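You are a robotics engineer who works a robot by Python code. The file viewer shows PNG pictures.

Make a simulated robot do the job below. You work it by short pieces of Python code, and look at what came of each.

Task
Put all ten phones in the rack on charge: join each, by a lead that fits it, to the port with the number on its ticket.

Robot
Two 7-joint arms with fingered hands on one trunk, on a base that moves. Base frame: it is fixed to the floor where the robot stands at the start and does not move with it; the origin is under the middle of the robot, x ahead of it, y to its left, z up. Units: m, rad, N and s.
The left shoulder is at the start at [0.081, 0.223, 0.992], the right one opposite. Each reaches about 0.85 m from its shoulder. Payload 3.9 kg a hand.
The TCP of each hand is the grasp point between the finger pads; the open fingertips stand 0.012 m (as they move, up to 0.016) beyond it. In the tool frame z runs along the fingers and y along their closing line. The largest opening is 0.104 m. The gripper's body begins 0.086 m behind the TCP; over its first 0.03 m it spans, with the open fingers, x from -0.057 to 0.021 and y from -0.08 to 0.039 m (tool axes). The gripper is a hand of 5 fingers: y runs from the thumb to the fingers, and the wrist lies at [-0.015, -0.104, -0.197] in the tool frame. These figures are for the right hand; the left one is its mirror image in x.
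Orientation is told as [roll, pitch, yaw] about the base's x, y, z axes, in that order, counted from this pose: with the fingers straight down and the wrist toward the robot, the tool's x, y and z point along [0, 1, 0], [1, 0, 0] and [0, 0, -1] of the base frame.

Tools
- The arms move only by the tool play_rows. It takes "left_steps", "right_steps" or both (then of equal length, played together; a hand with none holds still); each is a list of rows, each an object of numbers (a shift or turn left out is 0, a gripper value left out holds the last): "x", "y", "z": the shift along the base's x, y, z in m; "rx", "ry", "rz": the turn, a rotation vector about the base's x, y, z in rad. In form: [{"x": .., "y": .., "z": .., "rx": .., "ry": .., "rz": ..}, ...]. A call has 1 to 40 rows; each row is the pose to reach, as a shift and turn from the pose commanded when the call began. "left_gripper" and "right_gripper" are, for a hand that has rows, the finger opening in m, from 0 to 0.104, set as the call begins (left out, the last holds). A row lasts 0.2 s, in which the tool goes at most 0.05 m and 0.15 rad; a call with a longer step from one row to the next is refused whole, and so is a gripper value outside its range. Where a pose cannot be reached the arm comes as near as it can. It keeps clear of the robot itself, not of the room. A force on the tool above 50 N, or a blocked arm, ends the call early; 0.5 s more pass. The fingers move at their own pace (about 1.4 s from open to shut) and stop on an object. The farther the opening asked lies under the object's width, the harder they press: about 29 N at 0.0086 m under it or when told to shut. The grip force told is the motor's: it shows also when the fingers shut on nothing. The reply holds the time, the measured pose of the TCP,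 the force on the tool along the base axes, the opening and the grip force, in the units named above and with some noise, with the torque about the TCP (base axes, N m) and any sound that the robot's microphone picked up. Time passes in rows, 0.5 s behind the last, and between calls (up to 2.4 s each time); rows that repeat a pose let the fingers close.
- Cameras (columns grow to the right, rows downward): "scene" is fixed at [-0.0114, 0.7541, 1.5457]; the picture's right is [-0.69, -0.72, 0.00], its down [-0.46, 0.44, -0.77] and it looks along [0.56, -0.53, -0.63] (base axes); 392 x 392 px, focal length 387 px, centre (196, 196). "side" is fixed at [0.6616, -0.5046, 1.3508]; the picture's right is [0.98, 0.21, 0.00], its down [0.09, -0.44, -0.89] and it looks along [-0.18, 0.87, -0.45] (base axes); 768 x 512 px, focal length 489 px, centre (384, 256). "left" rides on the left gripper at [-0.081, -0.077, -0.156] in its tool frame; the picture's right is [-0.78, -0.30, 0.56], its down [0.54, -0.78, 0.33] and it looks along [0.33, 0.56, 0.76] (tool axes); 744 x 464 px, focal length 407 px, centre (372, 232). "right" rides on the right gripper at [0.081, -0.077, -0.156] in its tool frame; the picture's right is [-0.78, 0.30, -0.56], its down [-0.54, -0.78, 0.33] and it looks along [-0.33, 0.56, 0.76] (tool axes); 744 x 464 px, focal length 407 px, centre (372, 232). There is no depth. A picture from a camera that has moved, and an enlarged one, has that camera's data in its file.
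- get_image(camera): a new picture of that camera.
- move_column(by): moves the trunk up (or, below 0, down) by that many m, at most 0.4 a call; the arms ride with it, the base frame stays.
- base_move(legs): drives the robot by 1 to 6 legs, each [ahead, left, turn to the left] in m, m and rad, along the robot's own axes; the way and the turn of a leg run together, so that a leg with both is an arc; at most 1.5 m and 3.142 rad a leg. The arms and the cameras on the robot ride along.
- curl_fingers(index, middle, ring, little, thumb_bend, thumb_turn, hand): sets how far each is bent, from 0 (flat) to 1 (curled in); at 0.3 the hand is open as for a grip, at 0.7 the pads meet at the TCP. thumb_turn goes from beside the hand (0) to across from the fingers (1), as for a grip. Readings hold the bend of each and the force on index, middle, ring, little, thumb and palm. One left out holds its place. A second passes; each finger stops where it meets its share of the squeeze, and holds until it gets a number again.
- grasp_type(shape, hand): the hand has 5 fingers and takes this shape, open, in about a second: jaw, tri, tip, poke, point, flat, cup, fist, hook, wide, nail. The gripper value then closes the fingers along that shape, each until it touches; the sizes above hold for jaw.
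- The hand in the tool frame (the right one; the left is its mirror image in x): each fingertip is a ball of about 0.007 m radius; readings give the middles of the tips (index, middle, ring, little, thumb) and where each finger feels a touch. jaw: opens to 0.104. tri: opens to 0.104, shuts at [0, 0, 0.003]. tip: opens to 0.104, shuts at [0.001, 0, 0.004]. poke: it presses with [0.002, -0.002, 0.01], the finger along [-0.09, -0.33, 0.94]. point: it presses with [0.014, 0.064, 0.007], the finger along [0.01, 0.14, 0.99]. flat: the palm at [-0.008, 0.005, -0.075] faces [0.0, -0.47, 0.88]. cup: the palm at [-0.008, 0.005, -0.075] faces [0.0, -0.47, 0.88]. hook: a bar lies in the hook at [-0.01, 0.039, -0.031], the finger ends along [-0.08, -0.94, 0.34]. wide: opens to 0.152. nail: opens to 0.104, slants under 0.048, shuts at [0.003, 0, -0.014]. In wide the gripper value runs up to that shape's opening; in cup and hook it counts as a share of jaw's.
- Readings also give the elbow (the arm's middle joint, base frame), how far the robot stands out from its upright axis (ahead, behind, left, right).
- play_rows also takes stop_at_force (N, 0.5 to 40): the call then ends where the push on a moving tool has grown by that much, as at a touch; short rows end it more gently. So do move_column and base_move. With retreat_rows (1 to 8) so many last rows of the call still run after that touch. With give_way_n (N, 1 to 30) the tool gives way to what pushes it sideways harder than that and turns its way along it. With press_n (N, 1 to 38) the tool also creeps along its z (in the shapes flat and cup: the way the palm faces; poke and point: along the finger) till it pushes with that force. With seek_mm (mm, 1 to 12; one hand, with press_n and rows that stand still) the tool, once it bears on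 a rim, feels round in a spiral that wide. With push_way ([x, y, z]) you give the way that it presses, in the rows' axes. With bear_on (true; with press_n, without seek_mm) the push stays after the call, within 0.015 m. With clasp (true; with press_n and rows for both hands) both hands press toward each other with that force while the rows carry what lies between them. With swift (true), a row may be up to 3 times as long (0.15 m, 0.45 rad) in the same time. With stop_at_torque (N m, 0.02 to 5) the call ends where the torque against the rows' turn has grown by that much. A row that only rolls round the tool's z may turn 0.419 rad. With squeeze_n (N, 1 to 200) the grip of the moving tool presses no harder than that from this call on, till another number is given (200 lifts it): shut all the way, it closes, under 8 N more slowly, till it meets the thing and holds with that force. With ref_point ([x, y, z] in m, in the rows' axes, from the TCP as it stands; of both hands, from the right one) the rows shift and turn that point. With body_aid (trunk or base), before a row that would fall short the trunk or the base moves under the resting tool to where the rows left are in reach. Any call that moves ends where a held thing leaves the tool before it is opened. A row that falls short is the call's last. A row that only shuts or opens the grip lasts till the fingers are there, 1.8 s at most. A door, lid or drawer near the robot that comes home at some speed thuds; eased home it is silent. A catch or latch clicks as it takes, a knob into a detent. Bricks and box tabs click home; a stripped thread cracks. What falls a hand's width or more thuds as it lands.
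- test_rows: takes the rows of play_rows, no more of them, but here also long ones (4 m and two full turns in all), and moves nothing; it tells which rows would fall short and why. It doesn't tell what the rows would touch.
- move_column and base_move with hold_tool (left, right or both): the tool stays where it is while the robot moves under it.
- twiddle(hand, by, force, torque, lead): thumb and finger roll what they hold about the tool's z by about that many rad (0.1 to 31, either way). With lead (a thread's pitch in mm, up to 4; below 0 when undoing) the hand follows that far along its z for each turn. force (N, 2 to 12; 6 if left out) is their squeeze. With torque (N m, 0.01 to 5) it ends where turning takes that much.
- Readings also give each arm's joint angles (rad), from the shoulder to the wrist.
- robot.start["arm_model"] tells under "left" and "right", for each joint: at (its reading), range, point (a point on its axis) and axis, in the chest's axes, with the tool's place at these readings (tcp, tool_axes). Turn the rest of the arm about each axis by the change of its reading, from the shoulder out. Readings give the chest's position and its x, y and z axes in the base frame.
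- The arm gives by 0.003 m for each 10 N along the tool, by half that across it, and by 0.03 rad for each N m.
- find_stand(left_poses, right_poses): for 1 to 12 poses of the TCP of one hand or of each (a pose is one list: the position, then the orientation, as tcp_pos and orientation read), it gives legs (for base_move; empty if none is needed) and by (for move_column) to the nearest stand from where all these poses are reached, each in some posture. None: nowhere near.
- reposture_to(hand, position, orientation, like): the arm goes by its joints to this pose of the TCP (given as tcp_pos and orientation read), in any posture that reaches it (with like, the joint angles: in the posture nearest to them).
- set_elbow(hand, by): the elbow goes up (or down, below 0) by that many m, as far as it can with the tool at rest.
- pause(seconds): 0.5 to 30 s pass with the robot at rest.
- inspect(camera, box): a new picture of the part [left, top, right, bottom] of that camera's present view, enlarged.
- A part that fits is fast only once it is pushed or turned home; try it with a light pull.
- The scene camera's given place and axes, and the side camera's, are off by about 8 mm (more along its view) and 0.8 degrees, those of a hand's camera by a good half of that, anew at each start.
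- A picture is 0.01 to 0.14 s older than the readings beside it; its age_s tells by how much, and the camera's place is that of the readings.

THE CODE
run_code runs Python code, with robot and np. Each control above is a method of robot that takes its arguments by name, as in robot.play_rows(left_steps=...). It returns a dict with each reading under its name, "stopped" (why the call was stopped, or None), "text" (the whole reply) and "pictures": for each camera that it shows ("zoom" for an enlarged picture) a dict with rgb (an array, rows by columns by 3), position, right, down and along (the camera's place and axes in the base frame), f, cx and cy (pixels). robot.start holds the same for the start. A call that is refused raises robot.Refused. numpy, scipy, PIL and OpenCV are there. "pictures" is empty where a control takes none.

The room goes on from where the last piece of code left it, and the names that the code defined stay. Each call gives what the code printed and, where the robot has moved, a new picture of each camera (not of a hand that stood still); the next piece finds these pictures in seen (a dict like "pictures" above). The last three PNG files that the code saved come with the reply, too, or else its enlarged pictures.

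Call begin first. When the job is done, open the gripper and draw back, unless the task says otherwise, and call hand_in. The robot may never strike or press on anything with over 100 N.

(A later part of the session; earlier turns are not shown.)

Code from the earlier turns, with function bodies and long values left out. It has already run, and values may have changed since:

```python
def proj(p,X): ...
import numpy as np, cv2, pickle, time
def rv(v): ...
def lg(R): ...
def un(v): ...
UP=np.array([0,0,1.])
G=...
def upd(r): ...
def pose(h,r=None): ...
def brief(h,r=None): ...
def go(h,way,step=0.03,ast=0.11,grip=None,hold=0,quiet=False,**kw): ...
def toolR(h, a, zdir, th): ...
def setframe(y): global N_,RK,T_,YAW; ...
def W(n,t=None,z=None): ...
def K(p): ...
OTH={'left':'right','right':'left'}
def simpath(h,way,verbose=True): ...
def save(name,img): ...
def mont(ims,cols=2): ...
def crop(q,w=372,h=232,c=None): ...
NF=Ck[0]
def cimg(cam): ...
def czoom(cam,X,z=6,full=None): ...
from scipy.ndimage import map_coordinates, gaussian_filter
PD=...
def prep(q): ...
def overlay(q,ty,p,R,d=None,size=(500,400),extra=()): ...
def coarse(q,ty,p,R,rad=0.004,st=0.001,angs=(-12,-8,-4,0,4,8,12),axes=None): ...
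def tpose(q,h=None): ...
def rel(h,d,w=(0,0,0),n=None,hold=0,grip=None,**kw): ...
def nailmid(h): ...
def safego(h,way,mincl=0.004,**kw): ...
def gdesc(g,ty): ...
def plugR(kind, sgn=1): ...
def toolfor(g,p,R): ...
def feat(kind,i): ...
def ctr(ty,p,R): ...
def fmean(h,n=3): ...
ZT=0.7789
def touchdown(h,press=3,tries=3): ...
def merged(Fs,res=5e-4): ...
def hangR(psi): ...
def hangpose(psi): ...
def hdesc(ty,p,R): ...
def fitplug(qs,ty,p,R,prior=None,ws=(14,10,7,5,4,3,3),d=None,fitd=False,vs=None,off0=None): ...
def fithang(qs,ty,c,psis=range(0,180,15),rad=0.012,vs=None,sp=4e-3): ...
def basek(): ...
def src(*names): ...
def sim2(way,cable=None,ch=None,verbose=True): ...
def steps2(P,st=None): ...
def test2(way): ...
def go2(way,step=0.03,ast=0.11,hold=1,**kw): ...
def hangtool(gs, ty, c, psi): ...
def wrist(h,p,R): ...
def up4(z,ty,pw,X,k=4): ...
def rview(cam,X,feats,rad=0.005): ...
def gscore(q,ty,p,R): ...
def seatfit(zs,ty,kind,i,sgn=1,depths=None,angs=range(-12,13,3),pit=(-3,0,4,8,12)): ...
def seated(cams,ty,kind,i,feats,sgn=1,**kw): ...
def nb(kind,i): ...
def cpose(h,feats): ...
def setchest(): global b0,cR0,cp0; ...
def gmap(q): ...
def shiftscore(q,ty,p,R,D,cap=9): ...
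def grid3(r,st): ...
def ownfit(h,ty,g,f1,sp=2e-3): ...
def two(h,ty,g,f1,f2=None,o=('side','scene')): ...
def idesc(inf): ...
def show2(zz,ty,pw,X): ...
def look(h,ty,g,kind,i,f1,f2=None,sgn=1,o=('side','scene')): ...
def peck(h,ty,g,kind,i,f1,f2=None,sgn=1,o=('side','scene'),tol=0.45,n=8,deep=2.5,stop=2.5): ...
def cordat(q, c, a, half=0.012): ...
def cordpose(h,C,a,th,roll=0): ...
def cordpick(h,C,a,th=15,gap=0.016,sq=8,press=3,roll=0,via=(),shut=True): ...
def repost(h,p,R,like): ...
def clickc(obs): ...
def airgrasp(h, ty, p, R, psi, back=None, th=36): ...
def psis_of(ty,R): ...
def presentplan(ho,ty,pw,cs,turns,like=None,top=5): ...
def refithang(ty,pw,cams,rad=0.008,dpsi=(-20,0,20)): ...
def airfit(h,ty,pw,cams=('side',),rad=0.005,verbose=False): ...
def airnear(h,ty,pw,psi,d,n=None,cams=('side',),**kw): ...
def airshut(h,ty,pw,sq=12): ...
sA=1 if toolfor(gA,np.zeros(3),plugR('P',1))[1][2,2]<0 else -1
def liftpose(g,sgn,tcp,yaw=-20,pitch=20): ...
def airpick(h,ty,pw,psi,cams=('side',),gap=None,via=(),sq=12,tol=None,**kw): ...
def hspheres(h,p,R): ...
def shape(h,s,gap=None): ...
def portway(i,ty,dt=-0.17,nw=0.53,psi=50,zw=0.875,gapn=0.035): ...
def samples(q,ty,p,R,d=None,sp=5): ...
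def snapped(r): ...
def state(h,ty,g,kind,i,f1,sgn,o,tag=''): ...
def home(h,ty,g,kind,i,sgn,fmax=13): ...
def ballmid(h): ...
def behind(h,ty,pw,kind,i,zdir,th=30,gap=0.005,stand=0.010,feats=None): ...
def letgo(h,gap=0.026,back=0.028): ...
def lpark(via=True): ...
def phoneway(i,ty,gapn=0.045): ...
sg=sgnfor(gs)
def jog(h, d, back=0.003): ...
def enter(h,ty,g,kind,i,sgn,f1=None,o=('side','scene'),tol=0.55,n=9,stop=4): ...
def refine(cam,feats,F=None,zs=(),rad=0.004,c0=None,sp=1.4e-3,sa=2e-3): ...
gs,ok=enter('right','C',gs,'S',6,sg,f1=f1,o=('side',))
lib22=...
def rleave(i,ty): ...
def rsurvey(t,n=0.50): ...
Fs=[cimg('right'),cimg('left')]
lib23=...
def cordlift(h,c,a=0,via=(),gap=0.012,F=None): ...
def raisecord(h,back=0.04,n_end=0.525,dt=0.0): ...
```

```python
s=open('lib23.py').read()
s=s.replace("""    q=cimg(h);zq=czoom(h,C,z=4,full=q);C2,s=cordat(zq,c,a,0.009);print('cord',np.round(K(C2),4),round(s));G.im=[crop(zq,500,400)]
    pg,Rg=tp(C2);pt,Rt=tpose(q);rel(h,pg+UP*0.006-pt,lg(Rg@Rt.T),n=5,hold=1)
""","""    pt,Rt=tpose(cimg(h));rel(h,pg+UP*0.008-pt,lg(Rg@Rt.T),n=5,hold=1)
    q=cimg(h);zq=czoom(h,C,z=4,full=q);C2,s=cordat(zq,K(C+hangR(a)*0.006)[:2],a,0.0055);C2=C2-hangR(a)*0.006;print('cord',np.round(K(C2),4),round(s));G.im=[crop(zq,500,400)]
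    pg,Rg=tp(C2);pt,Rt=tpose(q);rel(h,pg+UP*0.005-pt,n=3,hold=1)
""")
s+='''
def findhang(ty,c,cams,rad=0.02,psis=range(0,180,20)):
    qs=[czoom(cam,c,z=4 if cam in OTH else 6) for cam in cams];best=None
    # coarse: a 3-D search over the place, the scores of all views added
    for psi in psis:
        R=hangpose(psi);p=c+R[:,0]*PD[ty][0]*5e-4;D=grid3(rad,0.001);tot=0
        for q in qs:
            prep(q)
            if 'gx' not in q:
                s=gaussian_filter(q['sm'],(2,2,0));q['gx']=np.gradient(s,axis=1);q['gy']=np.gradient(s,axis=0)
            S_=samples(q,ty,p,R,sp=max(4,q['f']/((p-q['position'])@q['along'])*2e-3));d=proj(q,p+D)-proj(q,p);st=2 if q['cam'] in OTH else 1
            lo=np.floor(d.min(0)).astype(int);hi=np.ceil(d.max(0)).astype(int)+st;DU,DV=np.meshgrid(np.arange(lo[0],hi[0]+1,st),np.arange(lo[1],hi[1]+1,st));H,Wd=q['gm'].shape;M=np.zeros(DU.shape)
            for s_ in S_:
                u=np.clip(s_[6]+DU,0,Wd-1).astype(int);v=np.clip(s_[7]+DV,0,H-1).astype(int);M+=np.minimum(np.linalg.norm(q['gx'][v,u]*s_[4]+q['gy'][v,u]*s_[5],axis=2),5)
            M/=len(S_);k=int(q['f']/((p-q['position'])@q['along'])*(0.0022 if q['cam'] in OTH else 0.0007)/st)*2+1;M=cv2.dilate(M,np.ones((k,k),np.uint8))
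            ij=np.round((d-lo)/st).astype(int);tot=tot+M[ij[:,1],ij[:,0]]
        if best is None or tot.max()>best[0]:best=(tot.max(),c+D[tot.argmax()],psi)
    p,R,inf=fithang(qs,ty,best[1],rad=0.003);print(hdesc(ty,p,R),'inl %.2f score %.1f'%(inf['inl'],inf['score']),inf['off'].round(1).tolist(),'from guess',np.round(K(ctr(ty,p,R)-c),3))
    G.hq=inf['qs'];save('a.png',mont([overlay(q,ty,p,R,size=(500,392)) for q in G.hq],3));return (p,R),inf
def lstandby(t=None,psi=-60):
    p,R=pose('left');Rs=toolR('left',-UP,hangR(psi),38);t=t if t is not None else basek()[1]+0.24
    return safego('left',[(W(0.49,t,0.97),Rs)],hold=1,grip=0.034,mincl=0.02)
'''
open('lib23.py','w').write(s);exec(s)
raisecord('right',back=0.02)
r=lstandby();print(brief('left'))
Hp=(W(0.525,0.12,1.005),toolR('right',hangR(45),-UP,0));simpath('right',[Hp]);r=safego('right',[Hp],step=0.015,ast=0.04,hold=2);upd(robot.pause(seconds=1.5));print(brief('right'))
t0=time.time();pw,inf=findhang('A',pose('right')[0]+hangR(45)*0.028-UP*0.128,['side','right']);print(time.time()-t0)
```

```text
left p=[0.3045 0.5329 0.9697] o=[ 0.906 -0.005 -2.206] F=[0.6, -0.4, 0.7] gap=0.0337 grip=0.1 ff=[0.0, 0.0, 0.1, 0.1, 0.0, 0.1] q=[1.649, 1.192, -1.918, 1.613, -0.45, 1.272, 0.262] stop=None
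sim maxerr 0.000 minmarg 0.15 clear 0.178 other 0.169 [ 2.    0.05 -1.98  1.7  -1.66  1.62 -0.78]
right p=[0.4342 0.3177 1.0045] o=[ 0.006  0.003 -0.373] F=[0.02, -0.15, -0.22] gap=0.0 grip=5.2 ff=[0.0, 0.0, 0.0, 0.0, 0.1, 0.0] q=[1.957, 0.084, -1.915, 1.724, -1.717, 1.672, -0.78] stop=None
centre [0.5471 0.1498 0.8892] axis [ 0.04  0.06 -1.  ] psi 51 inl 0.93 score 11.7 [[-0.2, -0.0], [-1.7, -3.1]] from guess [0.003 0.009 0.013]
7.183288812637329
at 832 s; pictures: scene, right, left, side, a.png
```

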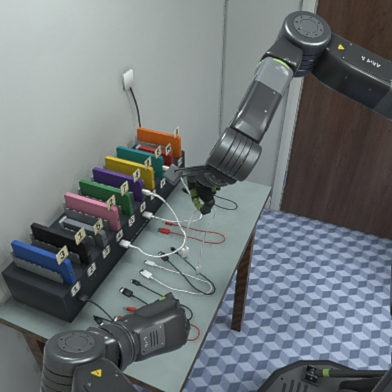

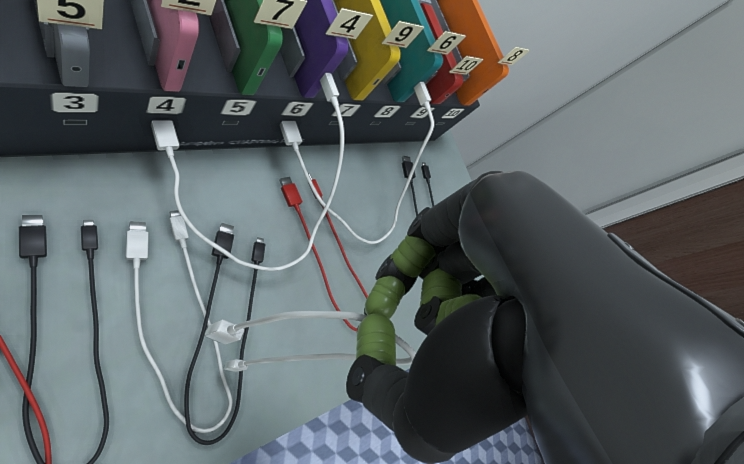

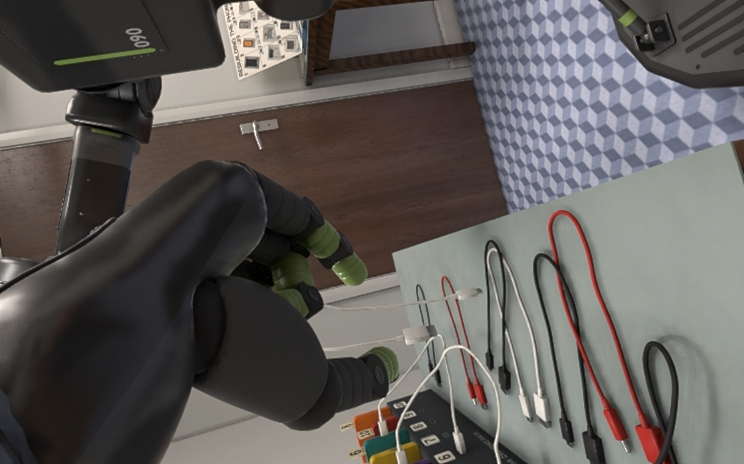

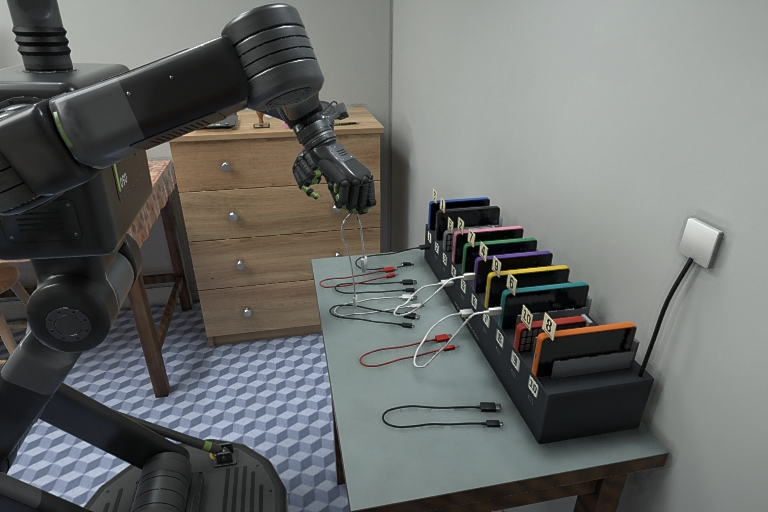

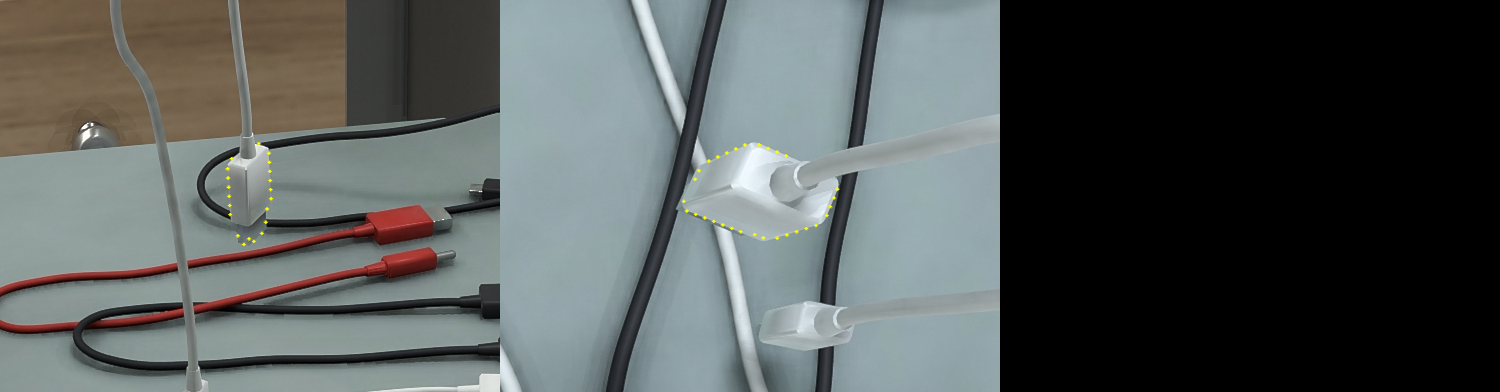

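```python
lib16='''
def airpick(h,ty,pw,psi,cams=('side',),gap=None,via=(),sq=None,tol=None,**kw):
    gap=gap or (0.034 if ty=='A' else 0.028);tol=tol or (0.9 if ty=='A' else 1.3);sq=sq or (12 if ty=='A' else 8.5)
    pg,Rg,u=airgrasp(h,ty,*pw,psi,**kw);Cs=[]
    r=safego(h,list(via)+[(pg-u*0.10+UP*0.01,Rg),(pg-u*0.04,Rg)],hold=1,grip=gap)
    if r is None or r['stopped']:return None
    for k,d in enumerate((0.012,0.0,0.0,0.0,0.0)):
        p,R,inf,zq,q=airfit(h,ty,pw,cams);c=ctr(ty,p,R)
        if inf['inl']<0.45 or np.linalg.norm(p-pw[0])>0.014:print('bad',hdesc(ty,p,R),inf['inl']);save('a.png',mont(G.im,3));return None
        Cs.append(c);ray_=un(c-zq['position']);ds=[(x-c)@ray_ for x in Cs+([Cs[0]] if len(Cs)==2 else [])];md=np.median(ds)
        if abs(md)>0.0015:p=p+ray_*md
        pw=(p,R);pg,Rg,u=airgrasp(h,ty,p,R,psi,**kw);pt,Rt=tpose(q);e=pg-pt;E=np.array([e@u,e@Rg[:,1],e@R[:,0]])*1000
        print(' ',hdesc(ty,p,R),'inl %.2f md %.1f'%(inf['inl'],md*1000),'D',np.round(K(inf.get('D',np.zeros(3)))*1000,1),'to go',np.round(E,1),'turn %.1f'%np.degrees(np.linalg.norm(lg(Rg@Rt.T))))
        if k>=2 and abs(E[0])<tol and abs(E[2])<1.8 and abs(E[1])<2.5:break
        if k<2:rel(h,pg-u*d-pt,lg(Rg@Rt.T),n=max(3,int(np.linalg.norm(pg-u*d-pt)/0.006)),hold=1)
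        else:rel(h,(pg-pt)*0.7,n=3,hold=1)
    G.airpw=pw;im=G.im;G.im=[];g=airshut(h,ty,pw,sq);save('a.png',mont(im+G.im,3));return g
'''
open('lib16.py','w').write(lib16);exec(lib16)
psi=psis_of('A',pw[1])[0];gA=airpick('left','A',pw,psi,th=37,back=0.0145);print(brief('left'))
```

```text
centre [0.5469 0.15   0.8896] axis [ 0.05  0.08 -1.  ] psi 50 inl 0.97 md 0.0 D [ 0.4 -0.3 -0.4] to go [39.6 -1.3 -2.9] turn 1.2
  centre [0.5472 0.1508 0.8895] axis [ 0.04  0.09 -1.  ] psi 50 inl 0.94 md 0.5 D [ 0.3 -0.4 -0.7] to go [12.3 -0.7  0.7] turn 1.2
  centre [0.5468 0.149  0.8893] axis [ 0.03  0.1  -0.99] psi 50 inl 0.82 md -0.9 D [ 0.6 -0.2 -0.2] to go [1.  1.5 0.2] turn 1.0
  centre [0.5459 0.1501 0.8889] axis [ 0.04  0.1  -0.99] psi 50 inl 0.72 md 0.2 D [ 1.6 -0.3  0. ] to go [0.5 1.2 0.3] turn 0.5
gap 0.0112 [4.8, 4.8] [[-0.0002, 0.0084, 0.0031], None, None, None, [-0.0001, -0.0077, 0.0037]]
gap 0.0116 [10.7, 0.0, 0.0, 0.0, 10.7, 0.1] [[-0.0006, 0.0133, 0.0038], [-0.0001, -0.0132, 0.0022]] [[-0.001, 0.0088, 0.0043], None, None, None, [0.0002, -0.0068, 0.0026]]
c(tool) [-2.3  1.9  5.3] axis [-0.799 -0.037  0.6  ] y [ 0.025 -0.999 -0.028] inl 0.79
left p=[0.4412 0.3546 0.8951] o=[ 0.891  0.097 -1.87 ] F=[-0.12, 0.3, 0.34] gap=0.0116 grip=12.4 ff=[10.7, 0.0, 0.0, 0.0, 10.7, 0.1] q=[1.571, 0.698, -2.03, 1.782, -0.665, 0.297, 0.744] stop=None
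at 841 s; pictures: scene, left, side, a.png
```

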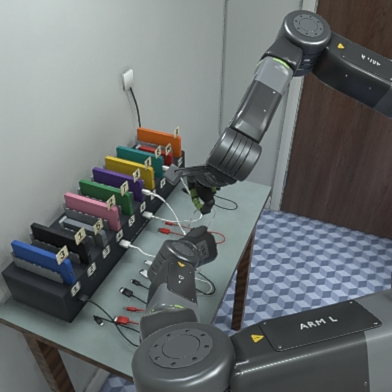

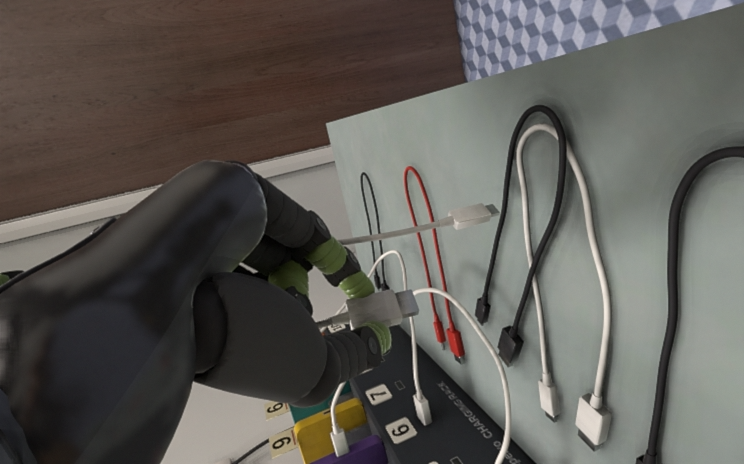

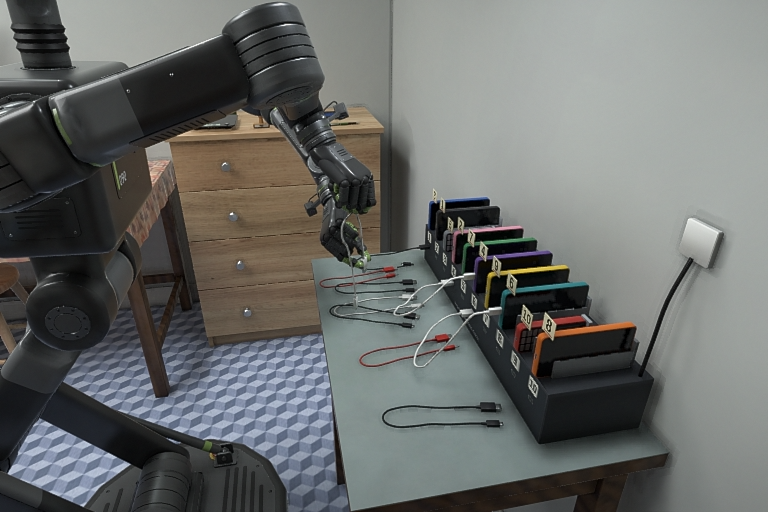

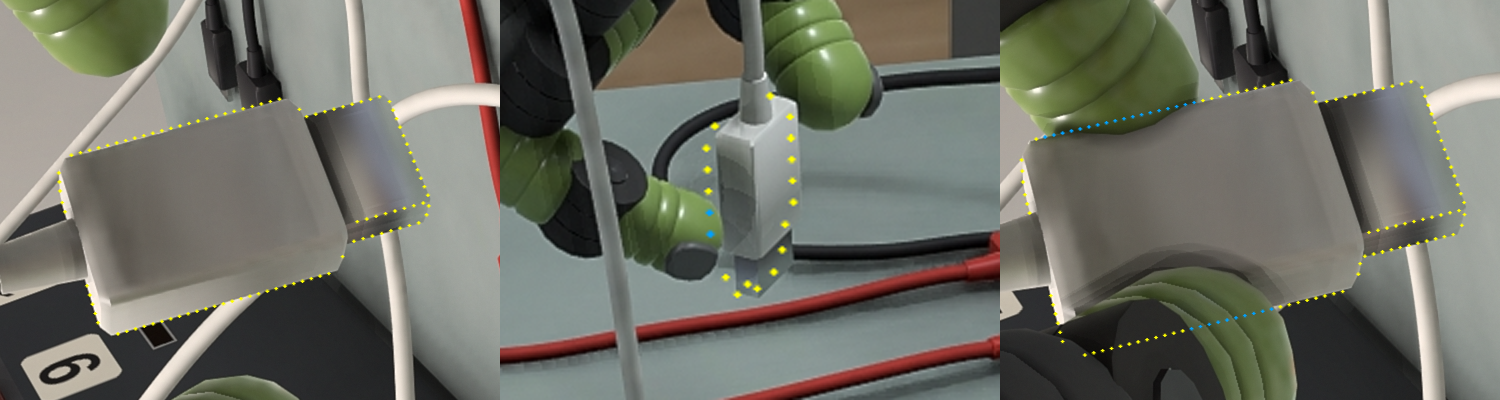

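```python
lib24='''
def liftpose(g,sgn,tcp,yaw=-20,pitch=20):
    Rp=rv(UP*np.radians(yaw))@rv(-T_*np.radians(pitch))@plugR('P',sgn);return tcp,Rp@g[1].T
def handoff(ty,dt=-0.04):
    global sA,gA
    bt=basek()[1];p,R=pose('right');uu=hangR(-100)
    r=safego('right',[(p+uu*0.06-UP*0.05,R)],step=0.012,hold=1)
    r=rel('right',[0,0,0],n=1,hold=5,grip=0.03)
    r=safego('right',[(p+uu*0.08+UP*0.01,R),(W(0.48,bt-0.22,1.0),R),(W(0.49,bt-0.26,0.95),toolR('right',-UP,hangR(55),38))],hold=1)
    if r is None:return None
    shape('right','tip',0.028)
    sA=1 if toolfor(gA,np.zeros(3),plugR('P',1))[1][2,2]<0 else -1
    Lh=liftpose(gA,sA,W(0.58,bt+dt,1.215));p,R=pose('left')
    r=safego('left',[(p+UP*0.12,R),(W(0.57,bt+dt+0.04,1.15),rv(lg(Lh[1]@R.T)*0.5)@R),Lh],step=0.02,ast=0.08,hold=2)
    if r is None:return None
    upd(robot.pause(seconds=2));print(brief('left'))
    return findhang(ty,pose('left')[0]+W(-0.023,0.044,-0.325),['side','scene','right'],rad=0.022)[0]
'''
open('lib24.py','w').write(lib24);exec(lib24)
pw=handoff('C');print(psis_of('C',pw[1]));pl=presentplan('left','C',pw,[ctr('C',*pw)],(0,))
```

```text
left p=[0.4968 0.3123 1.2159] o=[-0.99   0.008  1.667] F=[0.08, 0.17, -0.06] gap=0.0119 grip=11.7 ff=[11.8, 0.1, 0.0, 0.0, 11.8, 0.0] q=[2.407, -0.021, -1.972, 1.756, -1.808, 1.606, 0.129] stop=None
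centre [0.5534 0.1534 0.8881] axis [ 0.04 -0.   -1.  ] psi 32 inl 0.88 score 10.1 [[-0.6, -0.3], [-0.1, -0.1], [-5.7, 5.1]] from guess [-0.003  0.018 -0.003]
[np.float64(32.062443321594685)]
c [0.55 0.15 0.89] turn 0 psi 32 marg 0.34 0.52 0.42 pair 0.175 clear 0.102
at 870 s; pictures: scene, right, left, side, a.png
```

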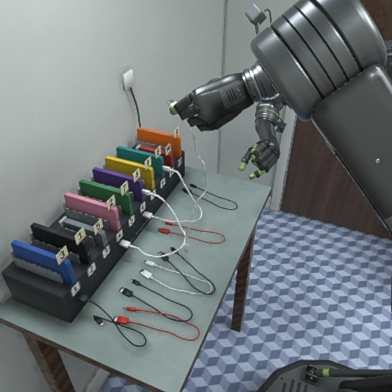

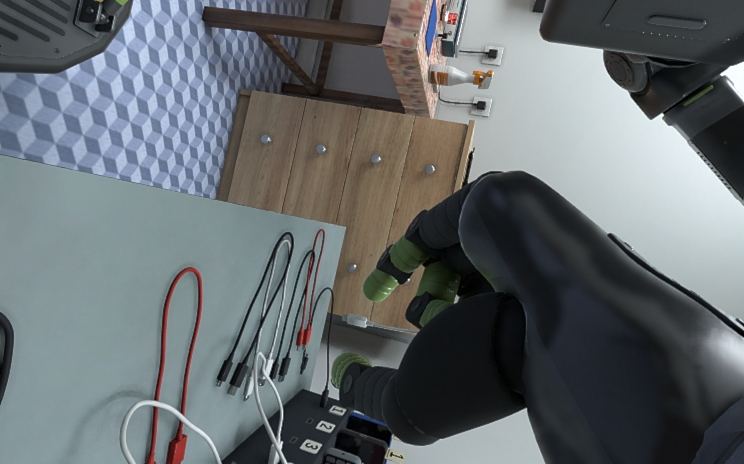

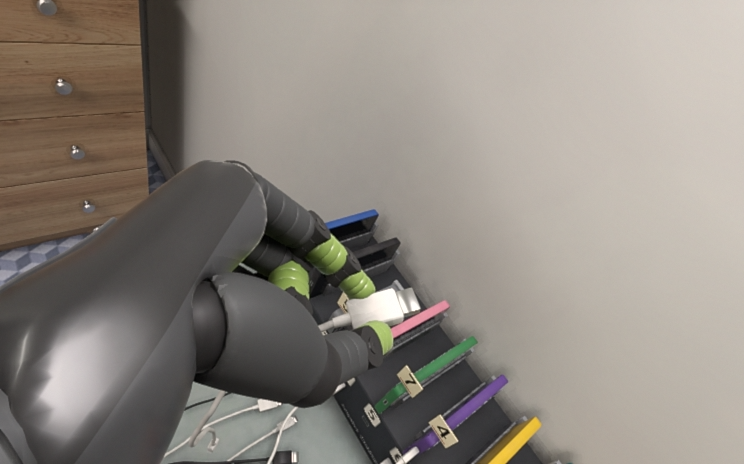

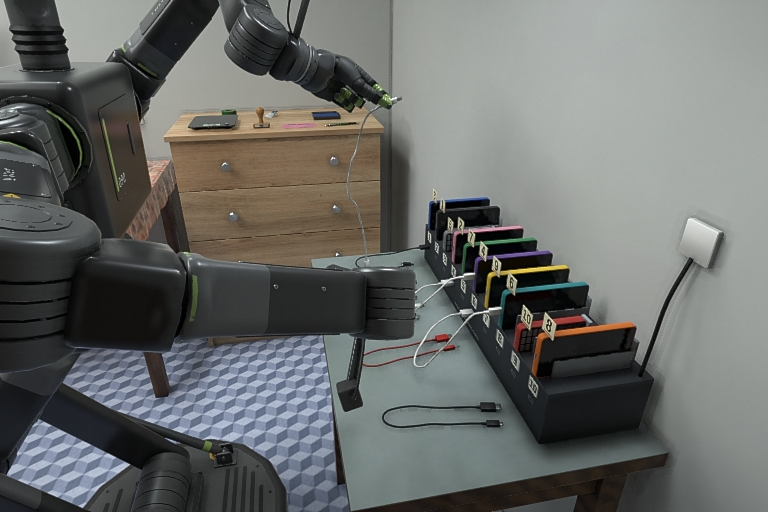

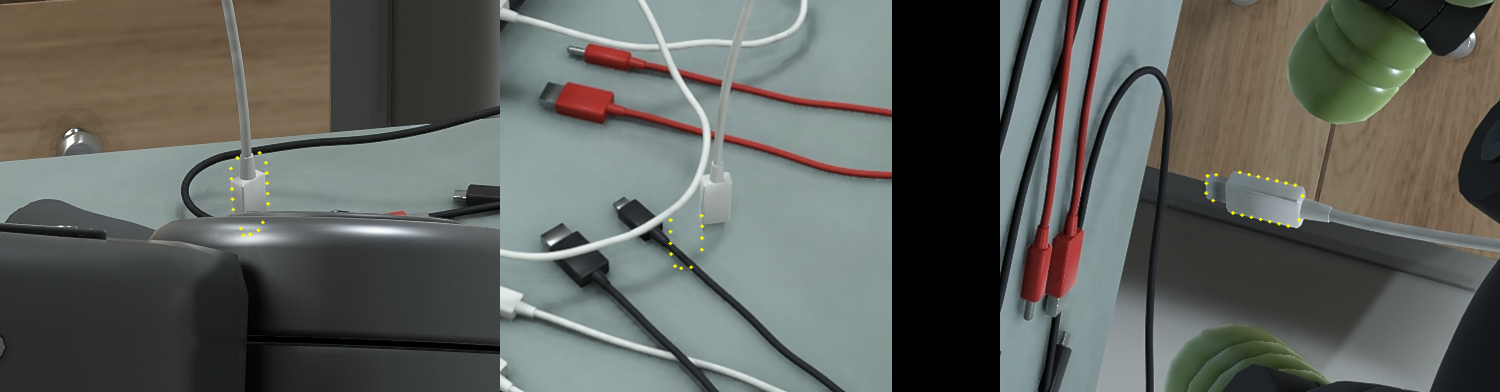

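```python
s=open('lib24.py').read().replace("(W(0.49,bt-0.26,0.95),toolR('right',-UP,hangR(55),38))","(W(0.48,bt-0.24,0.885),toolR('right',-UP,hangR(45),38))");open('lib24.py','w').write(s);exec(s)
bt=basek()[1];r=safego('right',[(W(0.48,bt-0.24,0.885),toolR('right',-UP,hangR(45),38))],hold=1)
pw=findhang('C',pose('left')[0]+W(-0.023,0.04,-0.325),['side','scene','right'],rad=0.018)[0];print(psis_of('C',pw[1]));pl=presentplan('left','C',pw,[ctr('C',*pw)],(0,))
```

```text
centre [0.5499 0.1337 0.8914] axis [ 0.03 -0.04 -1.  ] psi 40 inl 0.87 score 8.4 [[-0.3, 0.1], [-0.2, -0.1], [-0.3, 0.6]] from guess [-0.007  0.003  0.   ]
[np.float64(40.2787884523851)]
c [0.55 0.13 0.89] turn 0 psi 40 marg 0.34 0.78 0.50 pair 0.171 clear 0.105
at 872 s; pictures: scene, right, side, a.png
```

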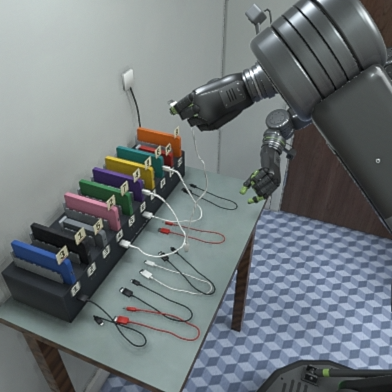

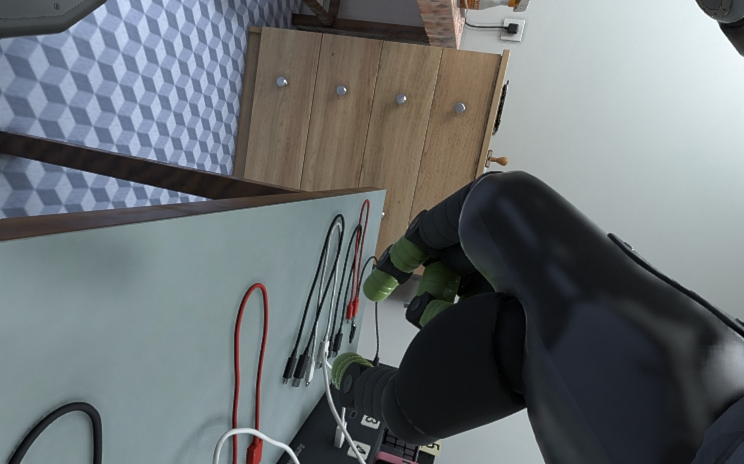

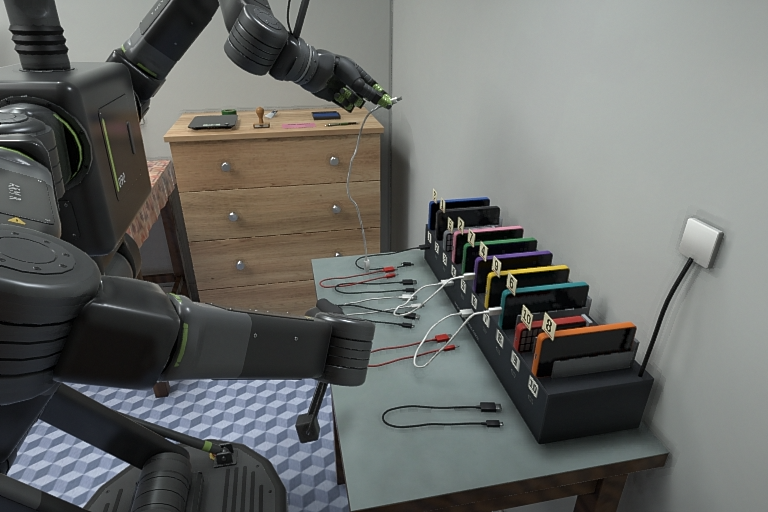

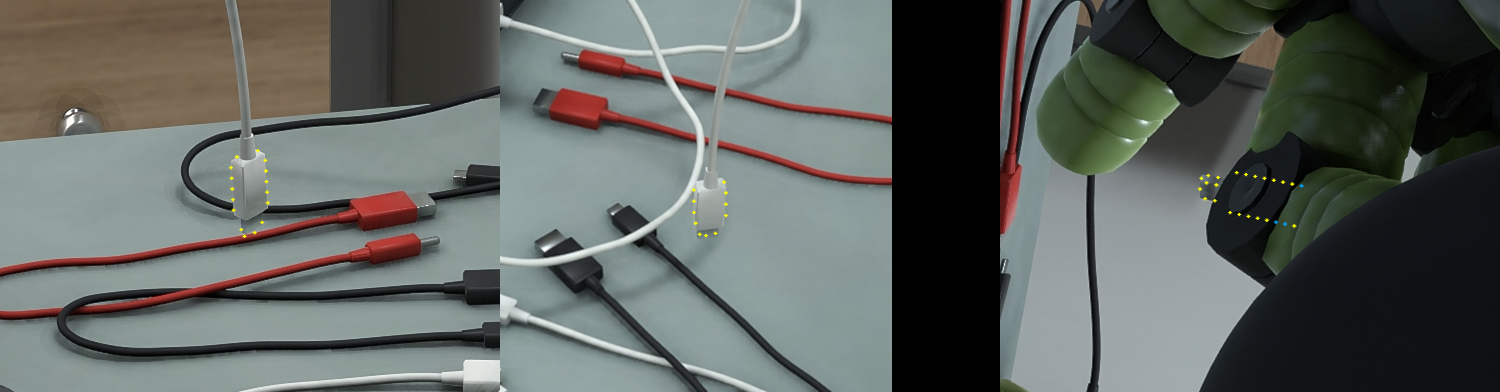

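```python
s=open('lib24.py').read().replace("['side','scene','right'],rad=0.022","['side','scene'],rad=0.02");open('lib24.py','w').write(s);exec(s)
gs=airpick('right','C',pw,psis_of('C',pw[1])[0],cams=('scene',),th=42,back=0.0125);print(brief('right'))
way,Lin=portway(2,'C',dt=-0.18,zw=0.86,nw=0.535);o=sim2(way+[(Lin,None)],(gA,gs,'A','C'));t_=test2(way+[(Lin,None)]);print(t_[:22])
```

```text
centre [0.5501 0.136  0.8905] axis [ 0.03  0.02 -1.  ] psi 38 inl 0.92 md 0.0 D [-0.2 -1.   1.1] to go [42.1  4.7  4.6] turn 4.0
  centre [0.5508 0.1351 0.8914] axis [ 0.04  0.04 -1.  ] psi 38 inl 0.90 md 0.6 D [-0.8 -0.6  0.3] to go [10.9  0.1 -1.5] turn 1.4
  centre [0.5523 0.1349 0.891 ] axis [ 0.04  0.03 -1.  ] psi 38 inl 0.87 md -0.0 D [-1.3 -0.  -0.6] to go [ 1.4 -0.6  0.5] turn 0.6
  centre [0.5523 0.1349 0.891 ] axis [ 0.05  0.03 -1.  ] psi 38 inl 0.88 md -1.7 D [-0.6 -0.1 -0.2] to go [ 1.  -1.4 -0.3] turn 0.8
gap 0.0015 [4.6, 4.6] [[0.0016, 0.002, 0.0038], None, None, None, [-0.0001, -0.0048, 0.0025]]
gap 0.0011 [8.5, 0.0, 0.1, 0.0, 8.6, 0.0] [[0.0032, 0.0057, 0.0037], [-0.0002, -0.0096, 0.0034]] [[0.0018, 0.0022, 0.0038], None, None, None, [0.0008, -0.0048, 0.0031]]
c(tool) [ 1.2 -2.9  5. ] axis [ 0.615 -0.064  0.786] y [-0.787 -0.112  0.607] inl 0.73
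right p=[0.4506 0.3413 0.8944] o=[-0.892  0.     2.649] F=[0.05, 0.22, 0.0] gap=0.0011 grip=8.5 ff=[8.5, 0.0, 0.1, 0.0, 8.6, 0.0] q=[1.545, 0.621, -2.016, 1.73, -0.449, 0.267, 0.628] stop=None
{'eL': 0.0, 'mL': 0.343, 'cL': 0.006, 'eR': 0.0, 'mR': 0.653, 'cR': 0.075, 'pair': 0.015, 'cab': 0.274, 'cab_end': 0.251, 'pair_end': 0.04} [ 1.43  0.04 -2.07  0.97 -2.26  1.45 -0.11] [ 1.07  0.68 -1.3   1.57 -1.17  1.02  1.05]
every row is in reach
at 883 s; pictures: scene, right, side, a.png
```

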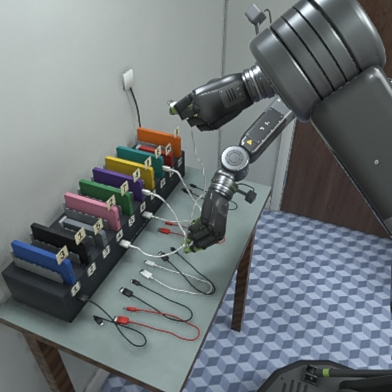

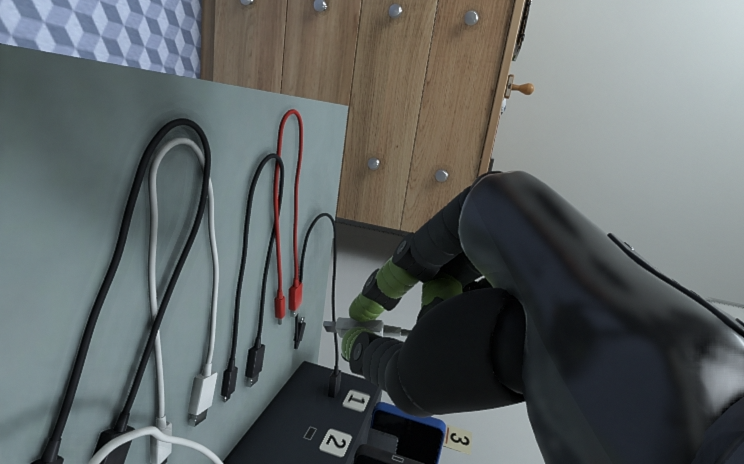

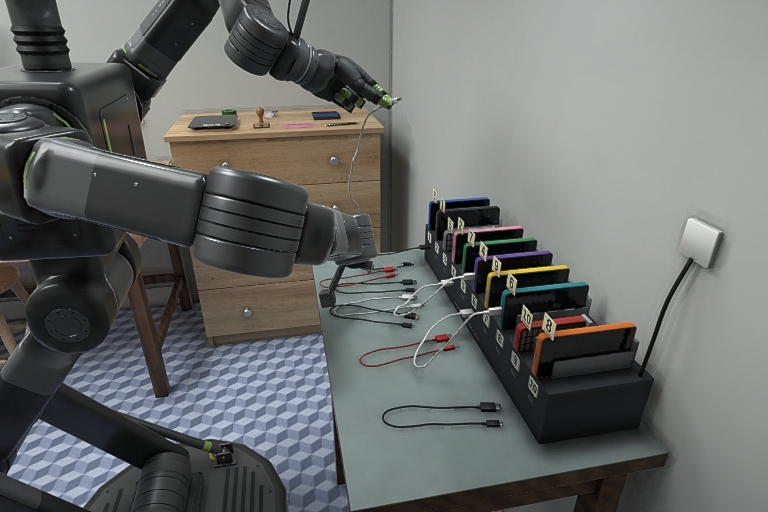

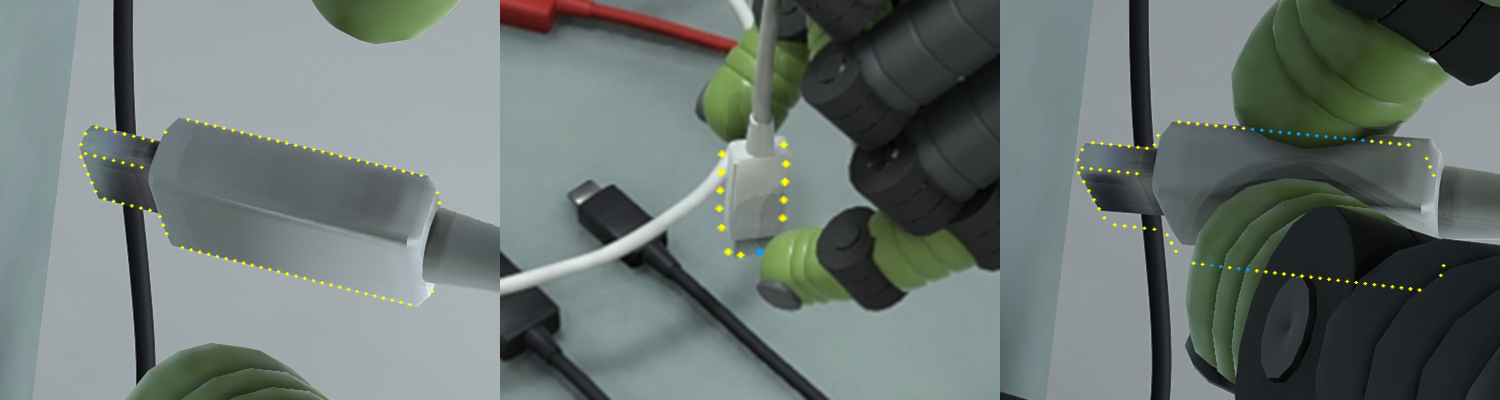

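```python
lib25='''
def thumbmask(q,h=None,tp=None):
    h=h or q['cam']
    if h not in OTH or G.shape[h]!='tip':return q
    pt,Rt=tp or tpose(q);f=np.array(G.r[h+'_fingertips'])[4];m=np.zeros(q['rgb'].shape[:2],np.uint8)
    for s in np.linspace(0,1,8):
        X=pt+Rt@(f+np.array([0,-0.003,-0.007])+s*np.array([0,-0.009,-0.030]));u,v=proj(q,X);r=(0.0078+0.003*s)*q['f']/((X-q['position'])@q['along']);cv2.circle(m,(int(u),int(v)),int(r),1,-1)
    q['mask']=m;return q
_czoom0=czoom if '_czoom0' not in globals() else _czoom0
def czoom(cam,X,z=6,full=None):
    q=_czoom0(cam,X,z,full);return thumbmask(q) if cam in OTH else q
def inhand(h,ty,guess,z=6,wide=False):
    q=cimg(h);pt,Rt=tpose(q);p=pt+Rt@guess[0];R=Rt@guess[1];zq=czoom(h,p-R[:,0]*0.004,z=z,full=q);res=[]
    f=np.array(G.r[h+'_fingertips']);ln=Rt@un(f[0]-f[4]);c=ctr(ty,p,R);seeds=[R]
    ax=R[:,1] if ty=='A' else R[:,2];ax=ax*np.sign(ax@ln);R2=rv(np.cross(ax,ln)*0.75)@R
    seeds+=[rv(ln*np.radians(a))@R2 for a in ((-12,-6,0,6,12) if wide else (-7,0,7))]
    for Rs in seeds:
        ps=c+Rs[:,0]*PD[ty][0]*5e-4;s,p1,R1=coarse(zq,ty,ps,Rs,0.003,axes=[rv(zq['along']*np.radians(a))@Rs for a in (-6,-3,0,3,6)])[0]
        pr=lambda a,b:np.r_[(ctr(ty,a,b)-c)/2.5e-3,lg(b@Rs.T)/0.12]
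        o=fitplug([zq],ty,p1,R1,pr,ws=(7,5,4,3,3));ax=o[1][:,1] if ty=='A' else o[1][:,2]
        pen=0 if ty=='B' else 0.5*(np.degrees(np.arccos(min(1,abs(ax@ln))))/9)**2
        res.append((o[2]['score']*(0.6+0.4*o[2]['inl'])-pen,o))
    p1,R1,inf=max(res,key=lambda r:r[0])[1]
    return (Rt.T@(p1-pt),Rt.T@R1),zq,(p1,R1),inf
'''
open('lib25.py','w').write(lib25);exec(lib25)
pt,Rt=tpose(cimg('right'));g0=(Rt.T@(G.airpw[0]-pt),Rt.T@G.airpw[1])
gs,zq,pw,inf=inhand('right','C',g0);print(gdesc(gs,'C'),inf['inl'],inf['score']);im=[overlay(zq,'C',*pw,size=(744,464))]
gA,zq2,pw2,inf=inhand('left','A',gA);print(gdesc(gA,'A'),inf['inl'],inf['score']);im.append(overlay(zq2,'A',*pw2,size=(744,464)))
for i_,z in zip(im,(zq,zq2)):cv2.drawContours(i_,cv2.findContours(z['mask'],cv2.RETR_LIST,cv2.CHAIN_APPROX_NONE)[0],-1,(255,0,255),1)
save('a.png',mont(im))
```

```text
c(tool) [ 0.4 -1.3  6.1] axis [ 0.716 -0.161  0.68 ] y [-0.68   0.061  0.731] 0.896551724137931 12.738045
c(tool) [-2.7  2.   5.4] axis [-0.829 -0.031  0.559] y [-0.017 -0.997 -0.08 ] 0.7172413793103448 14.496584
at 883 s; pictures: a.png
```

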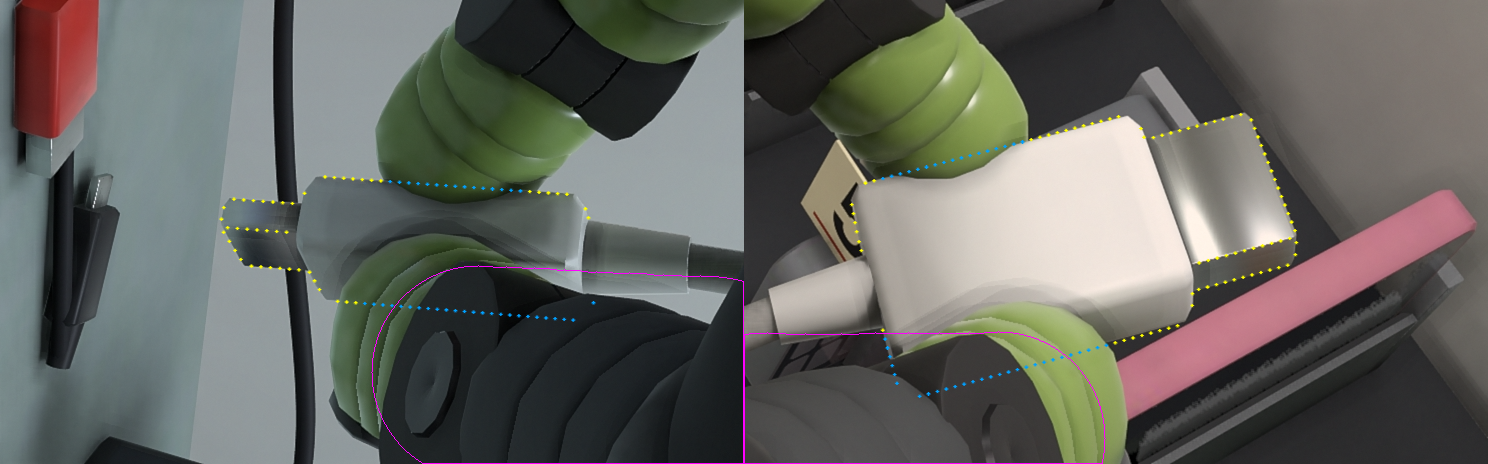

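```python
lib26='''
def hangtool(gs,ty,c,psi,th=24):
    Rt=toolR('right',-UP,hangR(psi),th);return c-Rt@ctr(ty,*gs),Rt
def toport(i,ty,dt=-0.18,nw=0.535,zw=0.875,psi=50):
    global gA
    way,Lin=portway(i,ty,dt=dt,zw=zw,nw=nw,psi=psi);o=sim2(way+[(Lin,None)],(gA,gs,'A',ty));t_=test2(way+[(Lin,None)])
    if not('every row' in t_ and o['pair']>0.02 and o['cab']<0.285 and o['cR']>0.02 and o['cL']>0.0):print('NOT GOING',t_[:250]);return False
    r=go2(way,step=0.025,ast=0.09);print(brief('left'));print(brief('right'))
    if r['stopped']:return False
    G.clip=NF;G.c1=np.zeros(6);G.only=-0.004;gA=inhand('left','A',gA)[0];return True
'''
open('lib26.py','w').write(lib26);exec(lib26)
if toport(2,'C'):
    gA,ok=enter('left','A',gA,'P',2,sA,f1=[('P',2),('P',3),('S',2),('S',3),('S',1)]);print(ok)
```

```text
{'eL': 0.0, 'mL': 0.333, 'cL': 0.007, 'eR': 0.0, 'mR': 0.725, 'cR': 0.069, 'pair': 0.034, 'cab': 0.271, 'cab_end': 0.26, 'pair_end': 0.064} [ 1.42 -0.   -2.08  0.89 -2.24  1.49 -0.2 ] [ 0.74  0.78 -1.05  1.64 -0.94  0.84  0.43]
left p=[0.5155 0.4956 0.8346] o=[-0.599 -0.078  2.003] F=[-0.9, 0.1, 0.6] gap=0.0123 grip=12.5 ff=[11.6, 0.0, 0.0, 0.0, 11.7, 0.0] q=[1.463, 0.08, -2.103, 1.19, -2.238, 1.599, -0.023] stop=None
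right p=[0.4595 0.2729 0.8782] o=[-1.152  0.001  2.851] F=[0.5, -0.2, -0.2] gap=0.0011 grip=8.5 ff=[8.6, 0.1, 0.0, 0.0, 8.6, 0.0] q=[1.141, 0.85, -1.635, 1.637, -0.407, 0.658, 0.068] stop=None
0 [-66.1  -3.    3.4] tip [-39.1  -1.3  -0.7] rpy [1.9 1.3 1.8] F [-0.  -0.1 -0. ] ff 11.6 inl 0.92 ref 1 sl -0.1 lat 0.0 sc [5.6 5.9]
1 [-30.7   1.3   3.4] tip [-4.3 -0.  -0.9] rpy [ 2.1  0.8 -1. ] F [-0.2 -0.3 -0.1] ff 12.1 inl 0.77 ref 1 sl 0.2 lat 0.1 sc [6.  5.3]
2 [-29.4  -0.6   4.7] tip [-2.4 -0.1  0. ] rpy [ 2.2  0.9 -0.9] F [ 0.1 -0.1 -0. ] ff 12.0 inl 0.78 ref 1 sl 0.1 lat 0.0 sc [6.7 6. ]
3 [-21.8  -0.5   3.9] tip [ 1.8  0.2 -0.2] rpy [ 2.9  0.4 -0.4] F [-2.8  0.4  0.2] ff 12.3 inl 0.66 ref 1 sl -1.1 lat 0.1 sc [6.9 5.6]
True
at 897 s; pictures: scene, right, left, side, a.png
```

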